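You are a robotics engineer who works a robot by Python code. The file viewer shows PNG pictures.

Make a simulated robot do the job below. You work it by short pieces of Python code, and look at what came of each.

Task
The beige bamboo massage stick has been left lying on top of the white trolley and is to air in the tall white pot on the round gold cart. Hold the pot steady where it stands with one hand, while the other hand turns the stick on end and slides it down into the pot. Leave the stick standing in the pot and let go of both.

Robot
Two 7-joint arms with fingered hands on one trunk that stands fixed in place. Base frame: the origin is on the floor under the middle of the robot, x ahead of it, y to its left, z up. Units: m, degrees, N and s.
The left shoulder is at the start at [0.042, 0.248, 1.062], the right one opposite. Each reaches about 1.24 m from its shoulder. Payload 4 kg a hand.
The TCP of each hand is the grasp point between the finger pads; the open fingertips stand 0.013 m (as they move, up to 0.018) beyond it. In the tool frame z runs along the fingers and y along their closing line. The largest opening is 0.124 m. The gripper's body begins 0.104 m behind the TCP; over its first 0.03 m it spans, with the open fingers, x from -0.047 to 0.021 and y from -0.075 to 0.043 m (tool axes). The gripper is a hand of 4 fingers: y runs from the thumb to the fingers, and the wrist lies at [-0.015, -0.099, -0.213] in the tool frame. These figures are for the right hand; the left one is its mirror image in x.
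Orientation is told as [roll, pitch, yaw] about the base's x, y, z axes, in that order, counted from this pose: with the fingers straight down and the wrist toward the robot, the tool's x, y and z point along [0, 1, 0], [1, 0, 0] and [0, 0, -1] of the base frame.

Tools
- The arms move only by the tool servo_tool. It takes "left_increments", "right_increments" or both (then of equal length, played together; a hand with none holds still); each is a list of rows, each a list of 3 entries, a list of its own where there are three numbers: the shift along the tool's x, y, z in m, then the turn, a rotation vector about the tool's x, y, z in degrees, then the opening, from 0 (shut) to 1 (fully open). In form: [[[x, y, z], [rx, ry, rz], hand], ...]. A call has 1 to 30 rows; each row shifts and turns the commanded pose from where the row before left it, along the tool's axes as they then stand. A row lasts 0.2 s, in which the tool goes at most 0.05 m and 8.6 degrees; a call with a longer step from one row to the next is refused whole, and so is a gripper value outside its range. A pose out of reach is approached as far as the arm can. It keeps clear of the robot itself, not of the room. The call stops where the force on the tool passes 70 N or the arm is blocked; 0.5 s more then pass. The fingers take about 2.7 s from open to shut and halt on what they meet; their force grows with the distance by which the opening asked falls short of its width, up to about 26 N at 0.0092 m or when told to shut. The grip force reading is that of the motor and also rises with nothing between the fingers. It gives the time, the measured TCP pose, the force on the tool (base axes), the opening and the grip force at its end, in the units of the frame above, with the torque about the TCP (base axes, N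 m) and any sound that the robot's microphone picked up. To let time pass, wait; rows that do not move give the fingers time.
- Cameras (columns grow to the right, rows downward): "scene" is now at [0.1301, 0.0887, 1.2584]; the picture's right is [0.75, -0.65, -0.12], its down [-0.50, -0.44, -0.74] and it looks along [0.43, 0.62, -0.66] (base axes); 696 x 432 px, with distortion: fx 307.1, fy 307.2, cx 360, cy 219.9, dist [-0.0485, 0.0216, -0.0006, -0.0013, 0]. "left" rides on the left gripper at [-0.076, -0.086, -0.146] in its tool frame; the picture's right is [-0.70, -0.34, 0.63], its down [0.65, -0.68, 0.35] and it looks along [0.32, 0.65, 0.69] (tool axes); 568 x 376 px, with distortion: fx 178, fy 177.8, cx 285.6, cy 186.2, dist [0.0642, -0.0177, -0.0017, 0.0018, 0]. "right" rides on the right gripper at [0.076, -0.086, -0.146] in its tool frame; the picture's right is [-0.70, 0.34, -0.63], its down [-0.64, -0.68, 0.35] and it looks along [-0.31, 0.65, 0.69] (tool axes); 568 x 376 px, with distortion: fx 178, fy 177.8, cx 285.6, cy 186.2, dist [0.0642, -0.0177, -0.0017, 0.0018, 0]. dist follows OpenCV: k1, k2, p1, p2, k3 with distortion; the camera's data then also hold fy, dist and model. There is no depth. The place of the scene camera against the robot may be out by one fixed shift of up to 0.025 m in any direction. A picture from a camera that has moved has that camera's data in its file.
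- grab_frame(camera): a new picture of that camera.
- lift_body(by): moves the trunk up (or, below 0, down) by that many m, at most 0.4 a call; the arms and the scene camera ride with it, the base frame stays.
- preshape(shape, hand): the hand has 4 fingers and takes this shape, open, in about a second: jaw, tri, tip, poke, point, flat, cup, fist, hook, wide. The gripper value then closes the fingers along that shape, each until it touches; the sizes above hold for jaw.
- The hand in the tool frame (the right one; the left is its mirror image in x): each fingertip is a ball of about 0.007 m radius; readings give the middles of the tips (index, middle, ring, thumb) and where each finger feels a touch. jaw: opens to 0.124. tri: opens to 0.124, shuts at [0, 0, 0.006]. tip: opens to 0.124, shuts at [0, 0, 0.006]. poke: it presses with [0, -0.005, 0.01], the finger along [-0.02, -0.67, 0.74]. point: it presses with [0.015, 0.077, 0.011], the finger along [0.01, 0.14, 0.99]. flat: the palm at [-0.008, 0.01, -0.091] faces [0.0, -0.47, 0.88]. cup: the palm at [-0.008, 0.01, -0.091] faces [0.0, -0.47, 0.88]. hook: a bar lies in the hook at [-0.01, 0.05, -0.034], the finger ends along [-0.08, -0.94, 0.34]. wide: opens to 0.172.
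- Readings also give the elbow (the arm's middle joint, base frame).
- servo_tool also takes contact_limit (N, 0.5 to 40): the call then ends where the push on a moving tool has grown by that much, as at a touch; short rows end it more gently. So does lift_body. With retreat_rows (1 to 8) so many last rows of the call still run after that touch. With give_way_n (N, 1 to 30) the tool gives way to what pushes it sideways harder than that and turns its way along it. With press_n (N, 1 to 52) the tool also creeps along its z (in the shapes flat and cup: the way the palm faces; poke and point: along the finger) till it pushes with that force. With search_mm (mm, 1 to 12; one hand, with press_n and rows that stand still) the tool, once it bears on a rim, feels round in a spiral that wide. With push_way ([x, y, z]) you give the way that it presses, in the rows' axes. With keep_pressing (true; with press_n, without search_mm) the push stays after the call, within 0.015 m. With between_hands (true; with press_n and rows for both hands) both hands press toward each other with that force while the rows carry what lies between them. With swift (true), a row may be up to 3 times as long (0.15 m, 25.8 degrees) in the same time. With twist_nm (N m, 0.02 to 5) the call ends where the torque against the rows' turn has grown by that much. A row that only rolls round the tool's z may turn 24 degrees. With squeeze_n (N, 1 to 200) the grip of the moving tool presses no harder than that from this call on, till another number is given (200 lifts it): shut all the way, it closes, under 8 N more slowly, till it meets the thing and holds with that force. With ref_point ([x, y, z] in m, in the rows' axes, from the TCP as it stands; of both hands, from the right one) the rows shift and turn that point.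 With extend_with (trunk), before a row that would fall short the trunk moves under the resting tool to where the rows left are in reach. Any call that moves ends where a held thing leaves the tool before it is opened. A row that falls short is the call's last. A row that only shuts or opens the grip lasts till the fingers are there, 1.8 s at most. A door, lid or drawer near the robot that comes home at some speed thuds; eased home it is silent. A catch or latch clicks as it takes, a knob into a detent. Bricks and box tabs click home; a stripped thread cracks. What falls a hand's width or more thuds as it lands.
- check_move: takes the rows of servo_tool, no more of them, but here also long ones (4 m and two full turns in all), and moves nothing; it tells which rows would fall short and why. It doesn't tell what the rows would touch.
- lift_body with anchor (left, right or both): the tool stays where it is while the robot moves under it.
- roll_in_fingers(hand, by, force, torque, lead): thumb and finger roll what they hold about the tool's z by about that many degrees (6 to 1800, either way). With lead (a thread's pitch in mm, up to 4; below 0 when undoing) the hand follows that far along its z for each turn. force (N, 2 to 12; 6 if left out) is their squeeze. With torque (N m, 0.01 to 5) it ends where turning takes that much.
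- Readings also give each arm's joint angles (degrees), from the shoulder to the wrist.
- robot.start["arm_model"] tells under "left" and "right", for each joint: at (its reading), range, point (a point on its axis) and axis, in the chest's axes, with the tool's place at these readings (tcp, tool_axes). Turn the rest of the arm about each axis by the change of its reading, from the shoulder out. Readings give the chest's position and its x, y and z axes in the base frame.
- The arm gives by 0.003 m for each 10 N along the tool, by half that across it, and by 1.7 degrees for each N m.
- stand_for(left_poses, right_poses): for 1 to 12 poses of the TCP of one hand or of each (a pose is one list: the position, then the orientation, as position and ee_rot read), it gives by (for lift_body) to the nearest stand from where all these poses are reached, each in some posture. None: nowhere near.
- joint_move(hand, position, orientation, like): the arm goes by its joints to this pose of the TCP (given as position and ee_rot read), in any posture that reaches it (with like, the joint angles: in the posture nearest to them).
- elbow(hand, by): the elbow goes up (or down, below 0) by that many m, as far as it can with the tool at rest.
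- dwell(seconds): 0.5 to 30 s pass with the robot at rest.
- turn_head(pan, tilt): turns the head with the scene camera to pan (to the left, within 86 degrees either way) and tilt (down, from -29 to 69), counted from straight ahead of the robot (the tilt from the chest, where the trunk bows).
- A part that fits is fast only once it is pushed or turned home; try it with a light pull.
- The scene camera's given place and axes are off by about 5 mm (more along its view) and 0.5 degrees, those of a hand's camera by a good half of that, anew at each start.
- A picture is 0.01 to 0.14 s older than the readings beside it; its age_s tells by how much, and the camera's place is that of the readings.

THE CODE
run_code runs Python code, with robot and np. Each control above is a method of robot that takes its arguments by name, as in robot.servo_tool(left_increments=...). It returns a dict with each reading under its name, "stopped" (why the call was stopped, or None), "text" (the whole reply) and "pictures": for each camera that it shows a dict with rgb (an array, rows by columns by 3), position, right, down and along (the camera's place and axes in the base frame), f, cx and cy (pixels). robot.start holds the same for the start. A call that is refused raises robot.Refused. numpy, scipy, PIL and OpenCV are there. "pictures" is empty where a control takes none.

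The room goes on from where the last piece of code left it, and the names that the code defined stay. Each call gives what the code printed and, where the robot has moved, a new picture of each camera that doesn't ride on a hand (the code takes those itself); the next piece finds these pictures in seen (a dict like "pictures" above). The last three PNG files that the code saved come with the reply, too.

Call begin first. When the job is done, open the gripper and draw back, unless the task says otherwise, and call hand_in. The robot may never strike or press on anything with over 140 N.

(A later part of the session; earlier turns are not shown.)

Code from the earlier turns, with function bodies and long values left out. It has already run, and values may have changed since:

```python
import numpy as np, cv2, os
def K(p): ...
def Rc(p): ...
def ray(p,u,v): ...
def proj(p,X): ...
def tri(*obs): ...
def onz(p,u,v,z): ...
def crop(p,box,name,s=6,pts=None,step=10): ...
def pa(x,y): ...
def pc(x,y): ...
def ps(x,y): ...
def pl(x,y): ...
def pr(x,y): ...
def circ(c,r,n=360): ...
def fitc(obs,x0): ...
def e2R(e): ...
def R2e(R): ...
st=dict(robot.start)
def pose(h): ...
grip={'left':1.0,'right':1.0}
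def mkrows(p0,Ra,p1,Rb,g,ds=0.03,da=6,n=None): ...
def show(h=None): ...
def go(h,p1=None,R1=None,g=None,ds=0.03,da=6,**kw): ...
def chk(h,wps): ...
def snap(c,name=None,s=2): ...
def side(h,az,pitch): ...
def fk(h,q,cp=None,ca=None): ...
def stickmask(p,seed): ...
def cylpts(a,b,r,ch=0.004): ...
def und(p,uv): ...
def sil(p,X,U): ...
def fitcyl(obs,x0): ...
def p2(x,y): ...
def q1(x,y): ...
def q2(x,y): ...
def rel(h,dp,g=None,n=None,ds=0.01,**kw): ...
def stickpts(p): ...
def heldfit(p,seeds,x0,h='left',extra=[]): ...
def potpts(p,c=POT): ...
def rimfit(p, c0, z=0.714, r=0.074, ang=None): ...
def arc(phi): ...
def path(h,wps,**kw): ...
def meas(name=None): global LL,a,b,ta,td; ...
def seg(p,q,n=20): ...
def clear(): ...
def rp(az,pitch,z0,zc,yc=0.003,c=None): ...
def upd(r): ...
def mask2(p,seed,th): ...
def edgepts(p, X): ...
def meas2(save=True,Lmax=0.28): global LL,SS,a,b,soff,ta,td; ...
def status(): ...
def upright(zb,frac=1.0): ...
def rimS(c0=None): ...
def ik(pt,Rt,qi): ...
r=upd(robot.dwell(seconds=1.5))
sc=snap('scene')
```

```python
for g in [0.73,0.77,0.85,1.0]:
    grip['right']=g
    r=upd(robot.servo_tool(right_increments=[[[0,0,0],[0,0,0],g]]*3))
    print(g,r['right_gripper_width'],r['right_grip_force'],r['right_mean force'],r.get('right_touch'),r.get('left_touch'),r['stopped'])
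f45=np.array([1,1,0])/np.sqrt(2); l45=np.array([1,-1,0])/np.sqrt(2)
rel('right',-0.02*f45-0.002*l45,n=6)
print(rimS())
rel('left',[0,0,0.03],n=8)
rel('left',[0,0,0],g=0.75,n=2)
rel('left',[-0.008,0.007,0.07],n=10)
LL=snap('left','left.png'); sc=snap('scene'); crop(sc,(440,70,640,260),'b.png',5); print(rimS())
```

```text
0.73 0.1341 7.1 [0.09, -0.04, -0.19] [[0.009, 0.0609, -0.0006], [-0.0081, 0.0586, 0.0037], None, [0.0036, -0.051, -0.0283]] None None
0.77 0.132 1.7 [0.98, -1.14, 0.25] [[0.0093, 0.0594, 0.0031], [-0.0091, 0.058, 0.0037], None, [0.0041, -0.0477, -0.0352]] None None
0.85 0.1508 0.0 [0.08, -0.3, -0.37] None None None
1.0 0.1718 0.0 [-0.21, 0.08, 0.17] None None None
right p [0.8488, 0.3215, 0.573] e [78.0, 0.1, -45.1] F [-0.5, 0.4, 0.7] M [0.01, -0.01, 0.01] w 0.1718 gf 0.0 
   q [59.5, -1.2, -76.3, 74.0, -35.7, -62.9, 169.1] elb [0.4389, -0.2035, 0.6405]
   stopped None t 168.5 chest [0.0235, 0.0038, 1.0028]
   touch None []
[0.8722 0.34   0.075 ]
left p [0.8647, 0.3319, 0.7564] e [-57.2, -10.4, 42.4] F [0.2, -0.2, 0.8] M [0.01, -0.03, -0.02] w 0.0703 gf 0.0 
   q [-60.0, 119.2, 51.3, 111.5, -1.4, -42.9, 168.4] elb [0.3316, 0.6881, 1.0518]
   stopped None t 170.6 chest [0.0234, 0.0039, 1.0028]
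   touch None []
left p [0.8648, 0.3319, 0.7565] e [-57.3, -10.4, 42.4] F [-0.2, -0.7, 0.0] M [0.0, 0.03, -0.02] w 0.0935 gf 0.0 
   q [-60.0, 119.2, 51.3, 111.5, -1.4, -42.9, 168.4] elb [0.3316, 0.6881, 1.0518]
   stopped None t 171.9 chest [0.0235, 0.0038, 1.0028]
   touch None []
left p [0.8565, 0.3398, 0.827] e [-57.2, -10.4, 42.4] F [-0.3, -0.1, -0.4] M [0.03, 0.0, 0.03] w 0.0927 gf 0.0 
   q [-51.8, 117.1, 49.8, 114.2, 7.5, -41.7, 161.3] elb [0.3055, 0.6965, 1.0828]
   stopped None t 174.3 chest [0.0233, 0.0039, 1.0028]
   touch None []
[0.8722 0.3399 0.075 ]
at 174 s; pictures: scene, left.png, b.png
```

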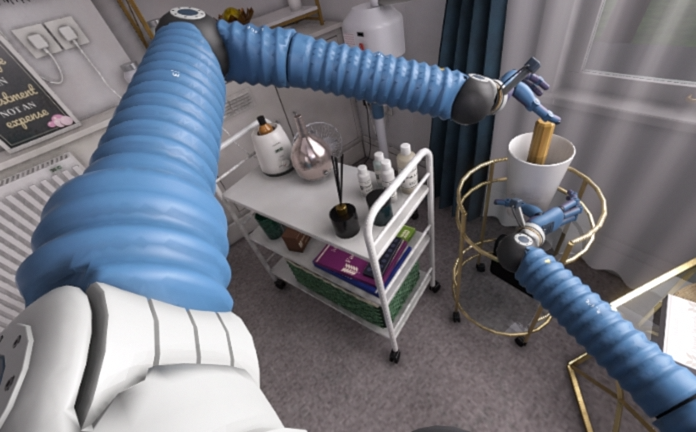

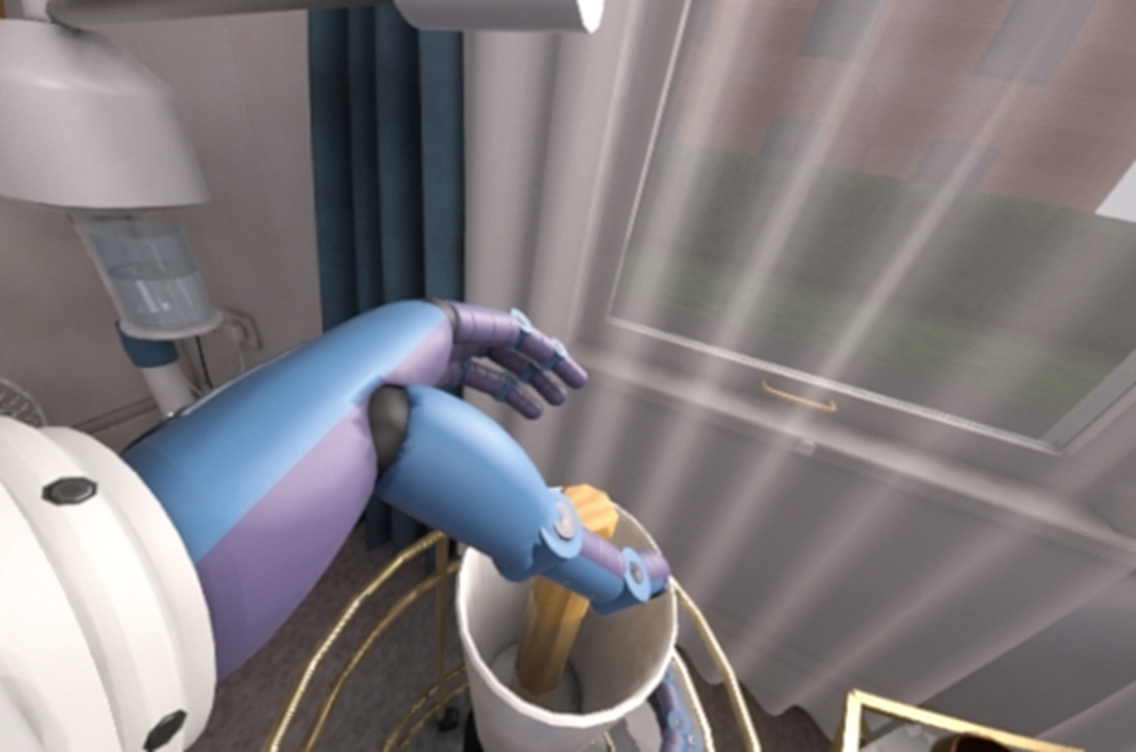

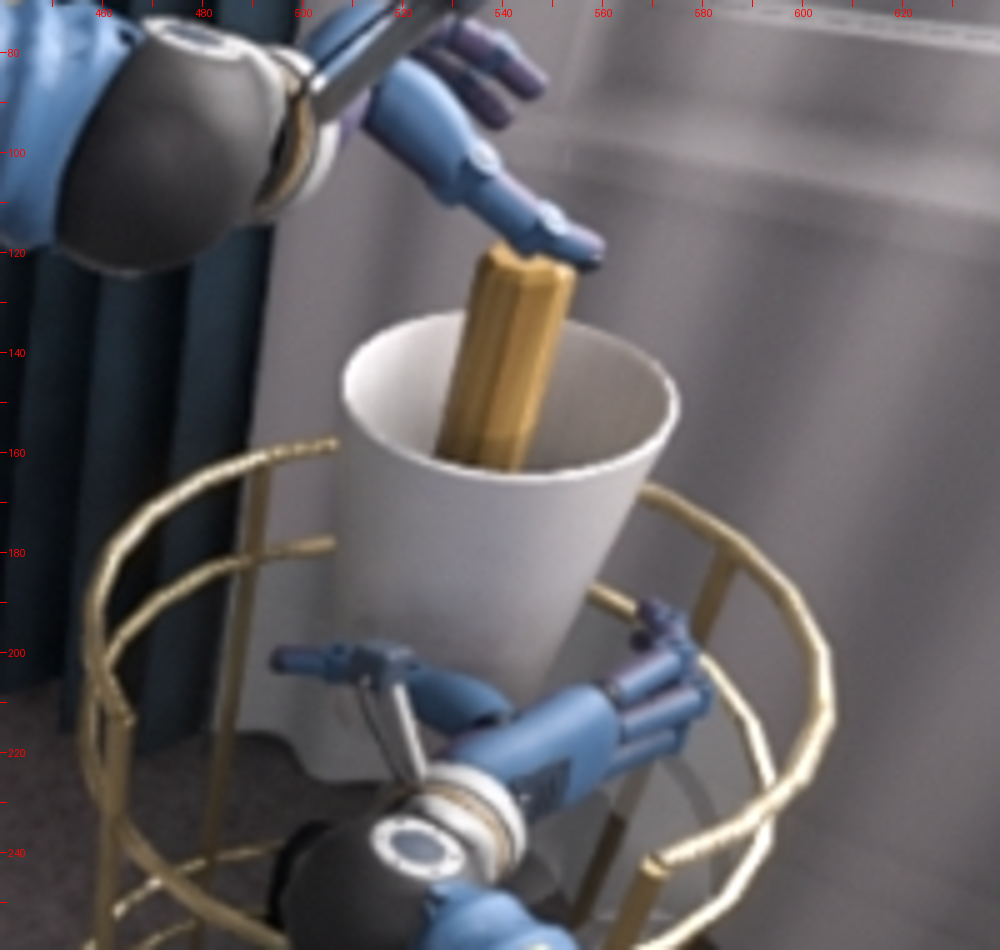

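```python
rel('left',[-0.01,0.01,0.05],n=5)
rel('left',[-0.10,0.06,0.08],g=1.0,ds=0.015); clear()
p,R=pose('right')
chk('right',[(p-0.015*f45+[0,0,0.085],R),(p-0.15*f45+[0,0,0.17],R)])
rel('right',-0.015*f45+np.array([0,0,0.085]),ds=0.006,contact_limit=3)
if not st['stopped']:
    rel('right',-0.135*f45+np.array([0,0,0.085]),ds=0.012)
r=upd(robot.dwell(seconds=3))
LL=snap('left','left.png'); RR=snap('right','right.png'); sc=snap('scene','scene.png'); print(rimS()); show()
```

```text
left p [0.8461, 0.3504, 0.8778] e [-57.3, -10.4, 42.4] F [-0.1, -0.3, 0.2] M [0.01, 0.01, 0.02] w 0.0927 gf 0.1 
   q [-45.1, 115.0, 48.3, 116.0, 14.7, -40.8, 155.4] elb [0.2784, 0.7084, 1.1048]
   stopped None t 175.7 chest [0.0231, 0.0039, 1.0028]
   touch None []
left p [0.7474, 0.4092, 0.9573] e [-57.3, -10.5, 42.5] F [-1.0, -0.4, 0.0] M [0.01, 0.02, 0.02] w 0.1156 gf 0.1 
   q [-26.9, 99.1, 43.1, 125.9, 32.3, -41.8, 132.3] elb [0.149, 0.7558, 1.0616]
   stopped None t 178.2 chest [0.023, 0.0046, 1.003]
   touch None []
   elbow [0.1477 0.7589 1.059 ] wrist [0.5293 0.4656 1.0463]
    upper {}
    fore {'reeds': 0.249}
    hand {}
every row is in reach
right fingertips at the last pose, as now bent (base frame): [[0.801, 0.141, 0.753], [0.799, 0.139, 0.735], [0.794, 0.133, 0.721], [0.667, 0.269, 0.746]]
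right p [0.8383, 0.31, 0.6578] e [78.1, 0.2, -45.0] F [0.7, -0.2, -0.6] M [0.03, -0.03, 0.0] w 0.1718 gf 0.0 
   q [58.6, 0.2, -69.4, 84.0, -32.5, -66.1, 157.7] elb [0.4352, -0.2133, 0.6367]
   stopped None t 182.4 chest [0.0233, 0.0044, 1.0025]
   touch None []
right p [0.7436, 0.215, 0.7421] e [78.0, 0.3, -45.2] F [-0.4, -0.6, -0.2] M [0.05, -0.03, 0.03] w 0.1718 gf 0.0 
   q [56.4, 11.0, -67.8, 109.6, -27.7, -78.2, 148.9] elb [0.4187, -0.3133, 0.6278]
   stopped None t 185.9 chest [0.0228, 0.0043, 1.0021]
   touch None []
[0.872 0.34  0.075]
left p [0.7459, 0.4096, 0.9571] e [-57.3, -10.4, 42.4] F [-0.1, -0.4, 0.3] M [0.01, -0.01, -0.03] w 0.1156 gf 0.0 
   q [-27.0, 99.0, 43.1, 125.8, 32.3, -41.6, 132.3] elb [0.149, 0.7558, 1.0616]
right p [0.7438, 0.2151, 0.7422] e [78.0, 0.3, -45.2] F [0.0, 1.4, 0.2] M [0.01, -0.03, 0.01] w 0.1718 gf 0.2 
   q [56.4, 11.0, -67.8, 109.6, -27.7, -78.2, 148.9] elb [0.4187, -0.3133, 0.6278]
   stopped None t 189.2 chest [0.0229, 0.0044, 1.0021]
at 193 s; pictures: scene, left.png, right.png, scene.png
```

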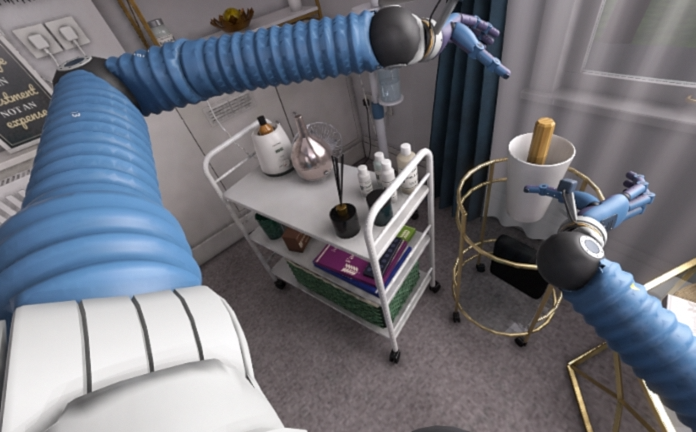

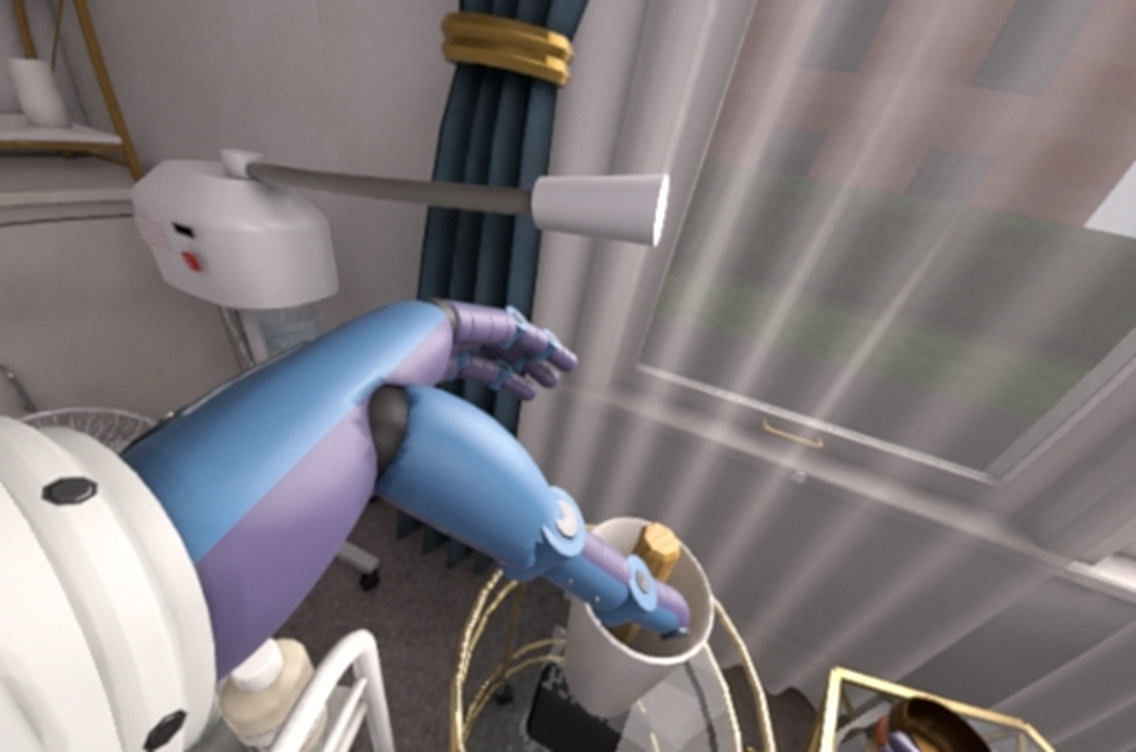

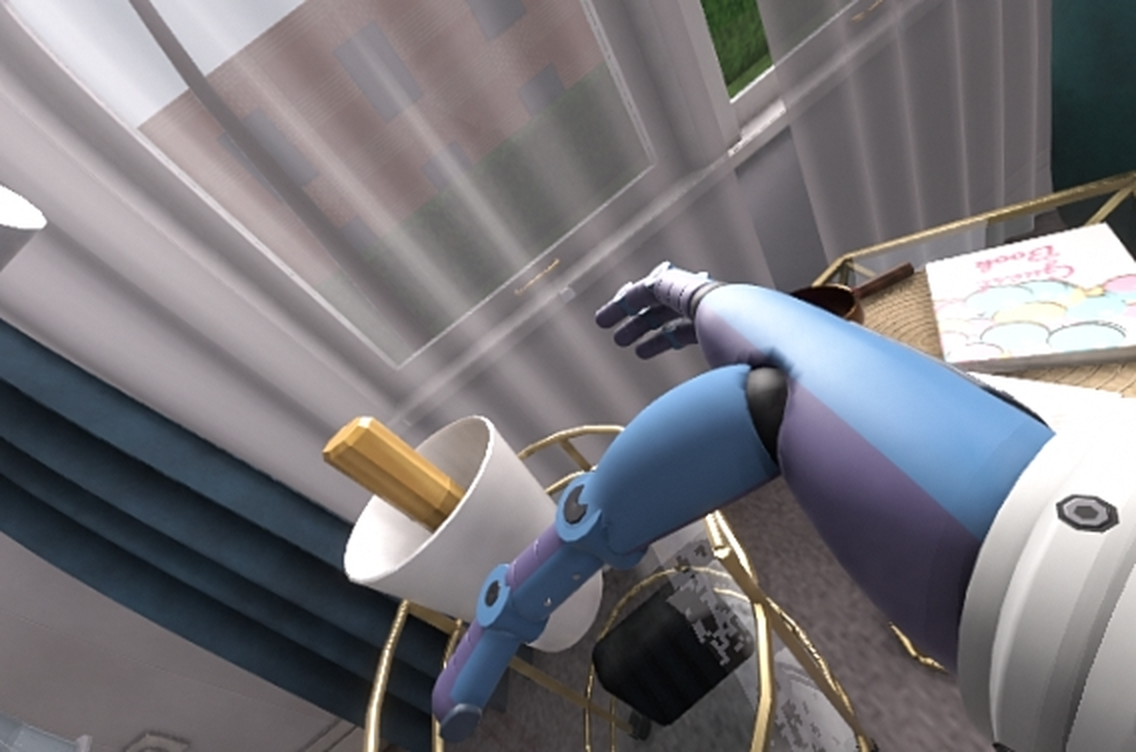

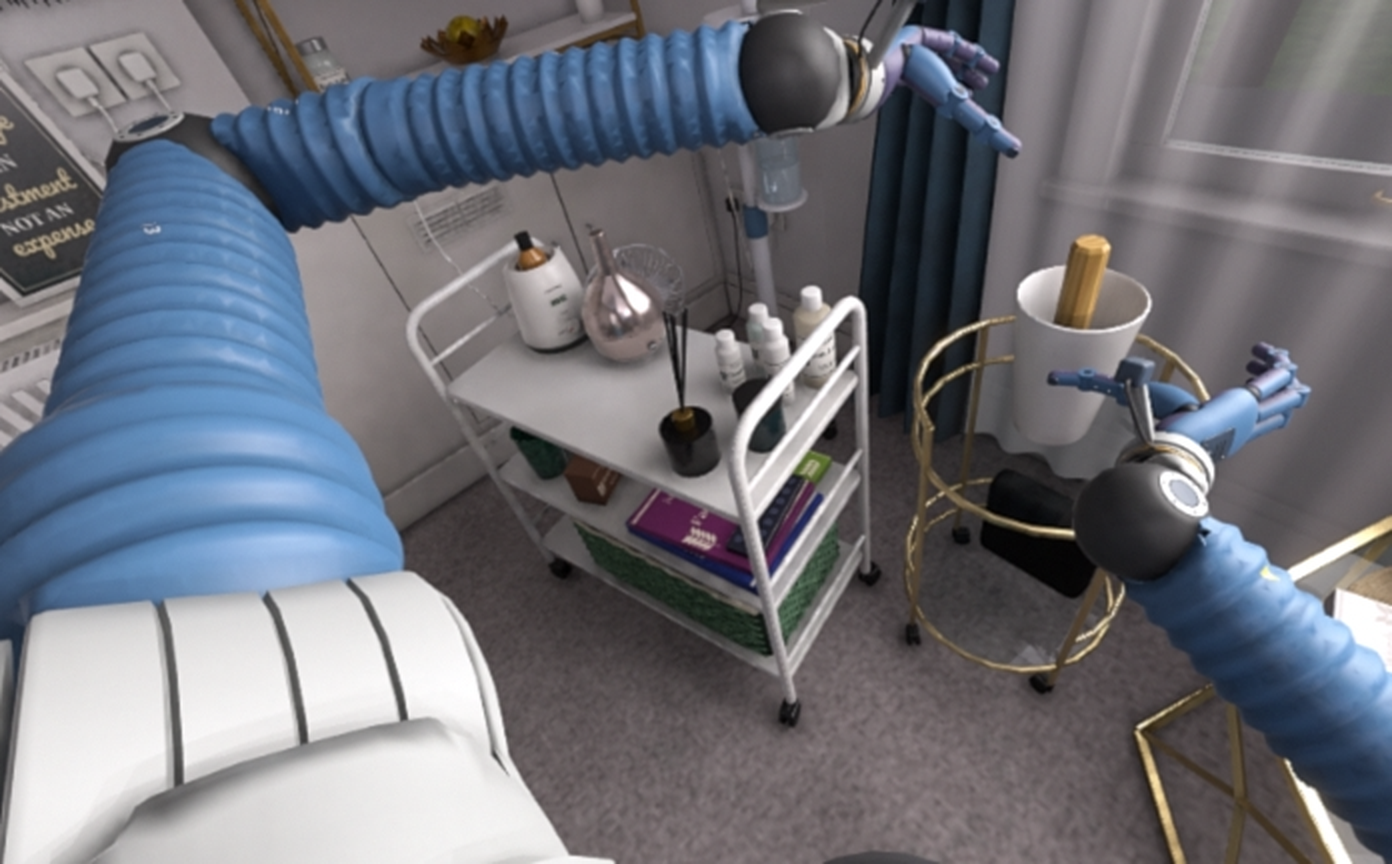

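Request:
hand_in()

```text
Handed in.
```

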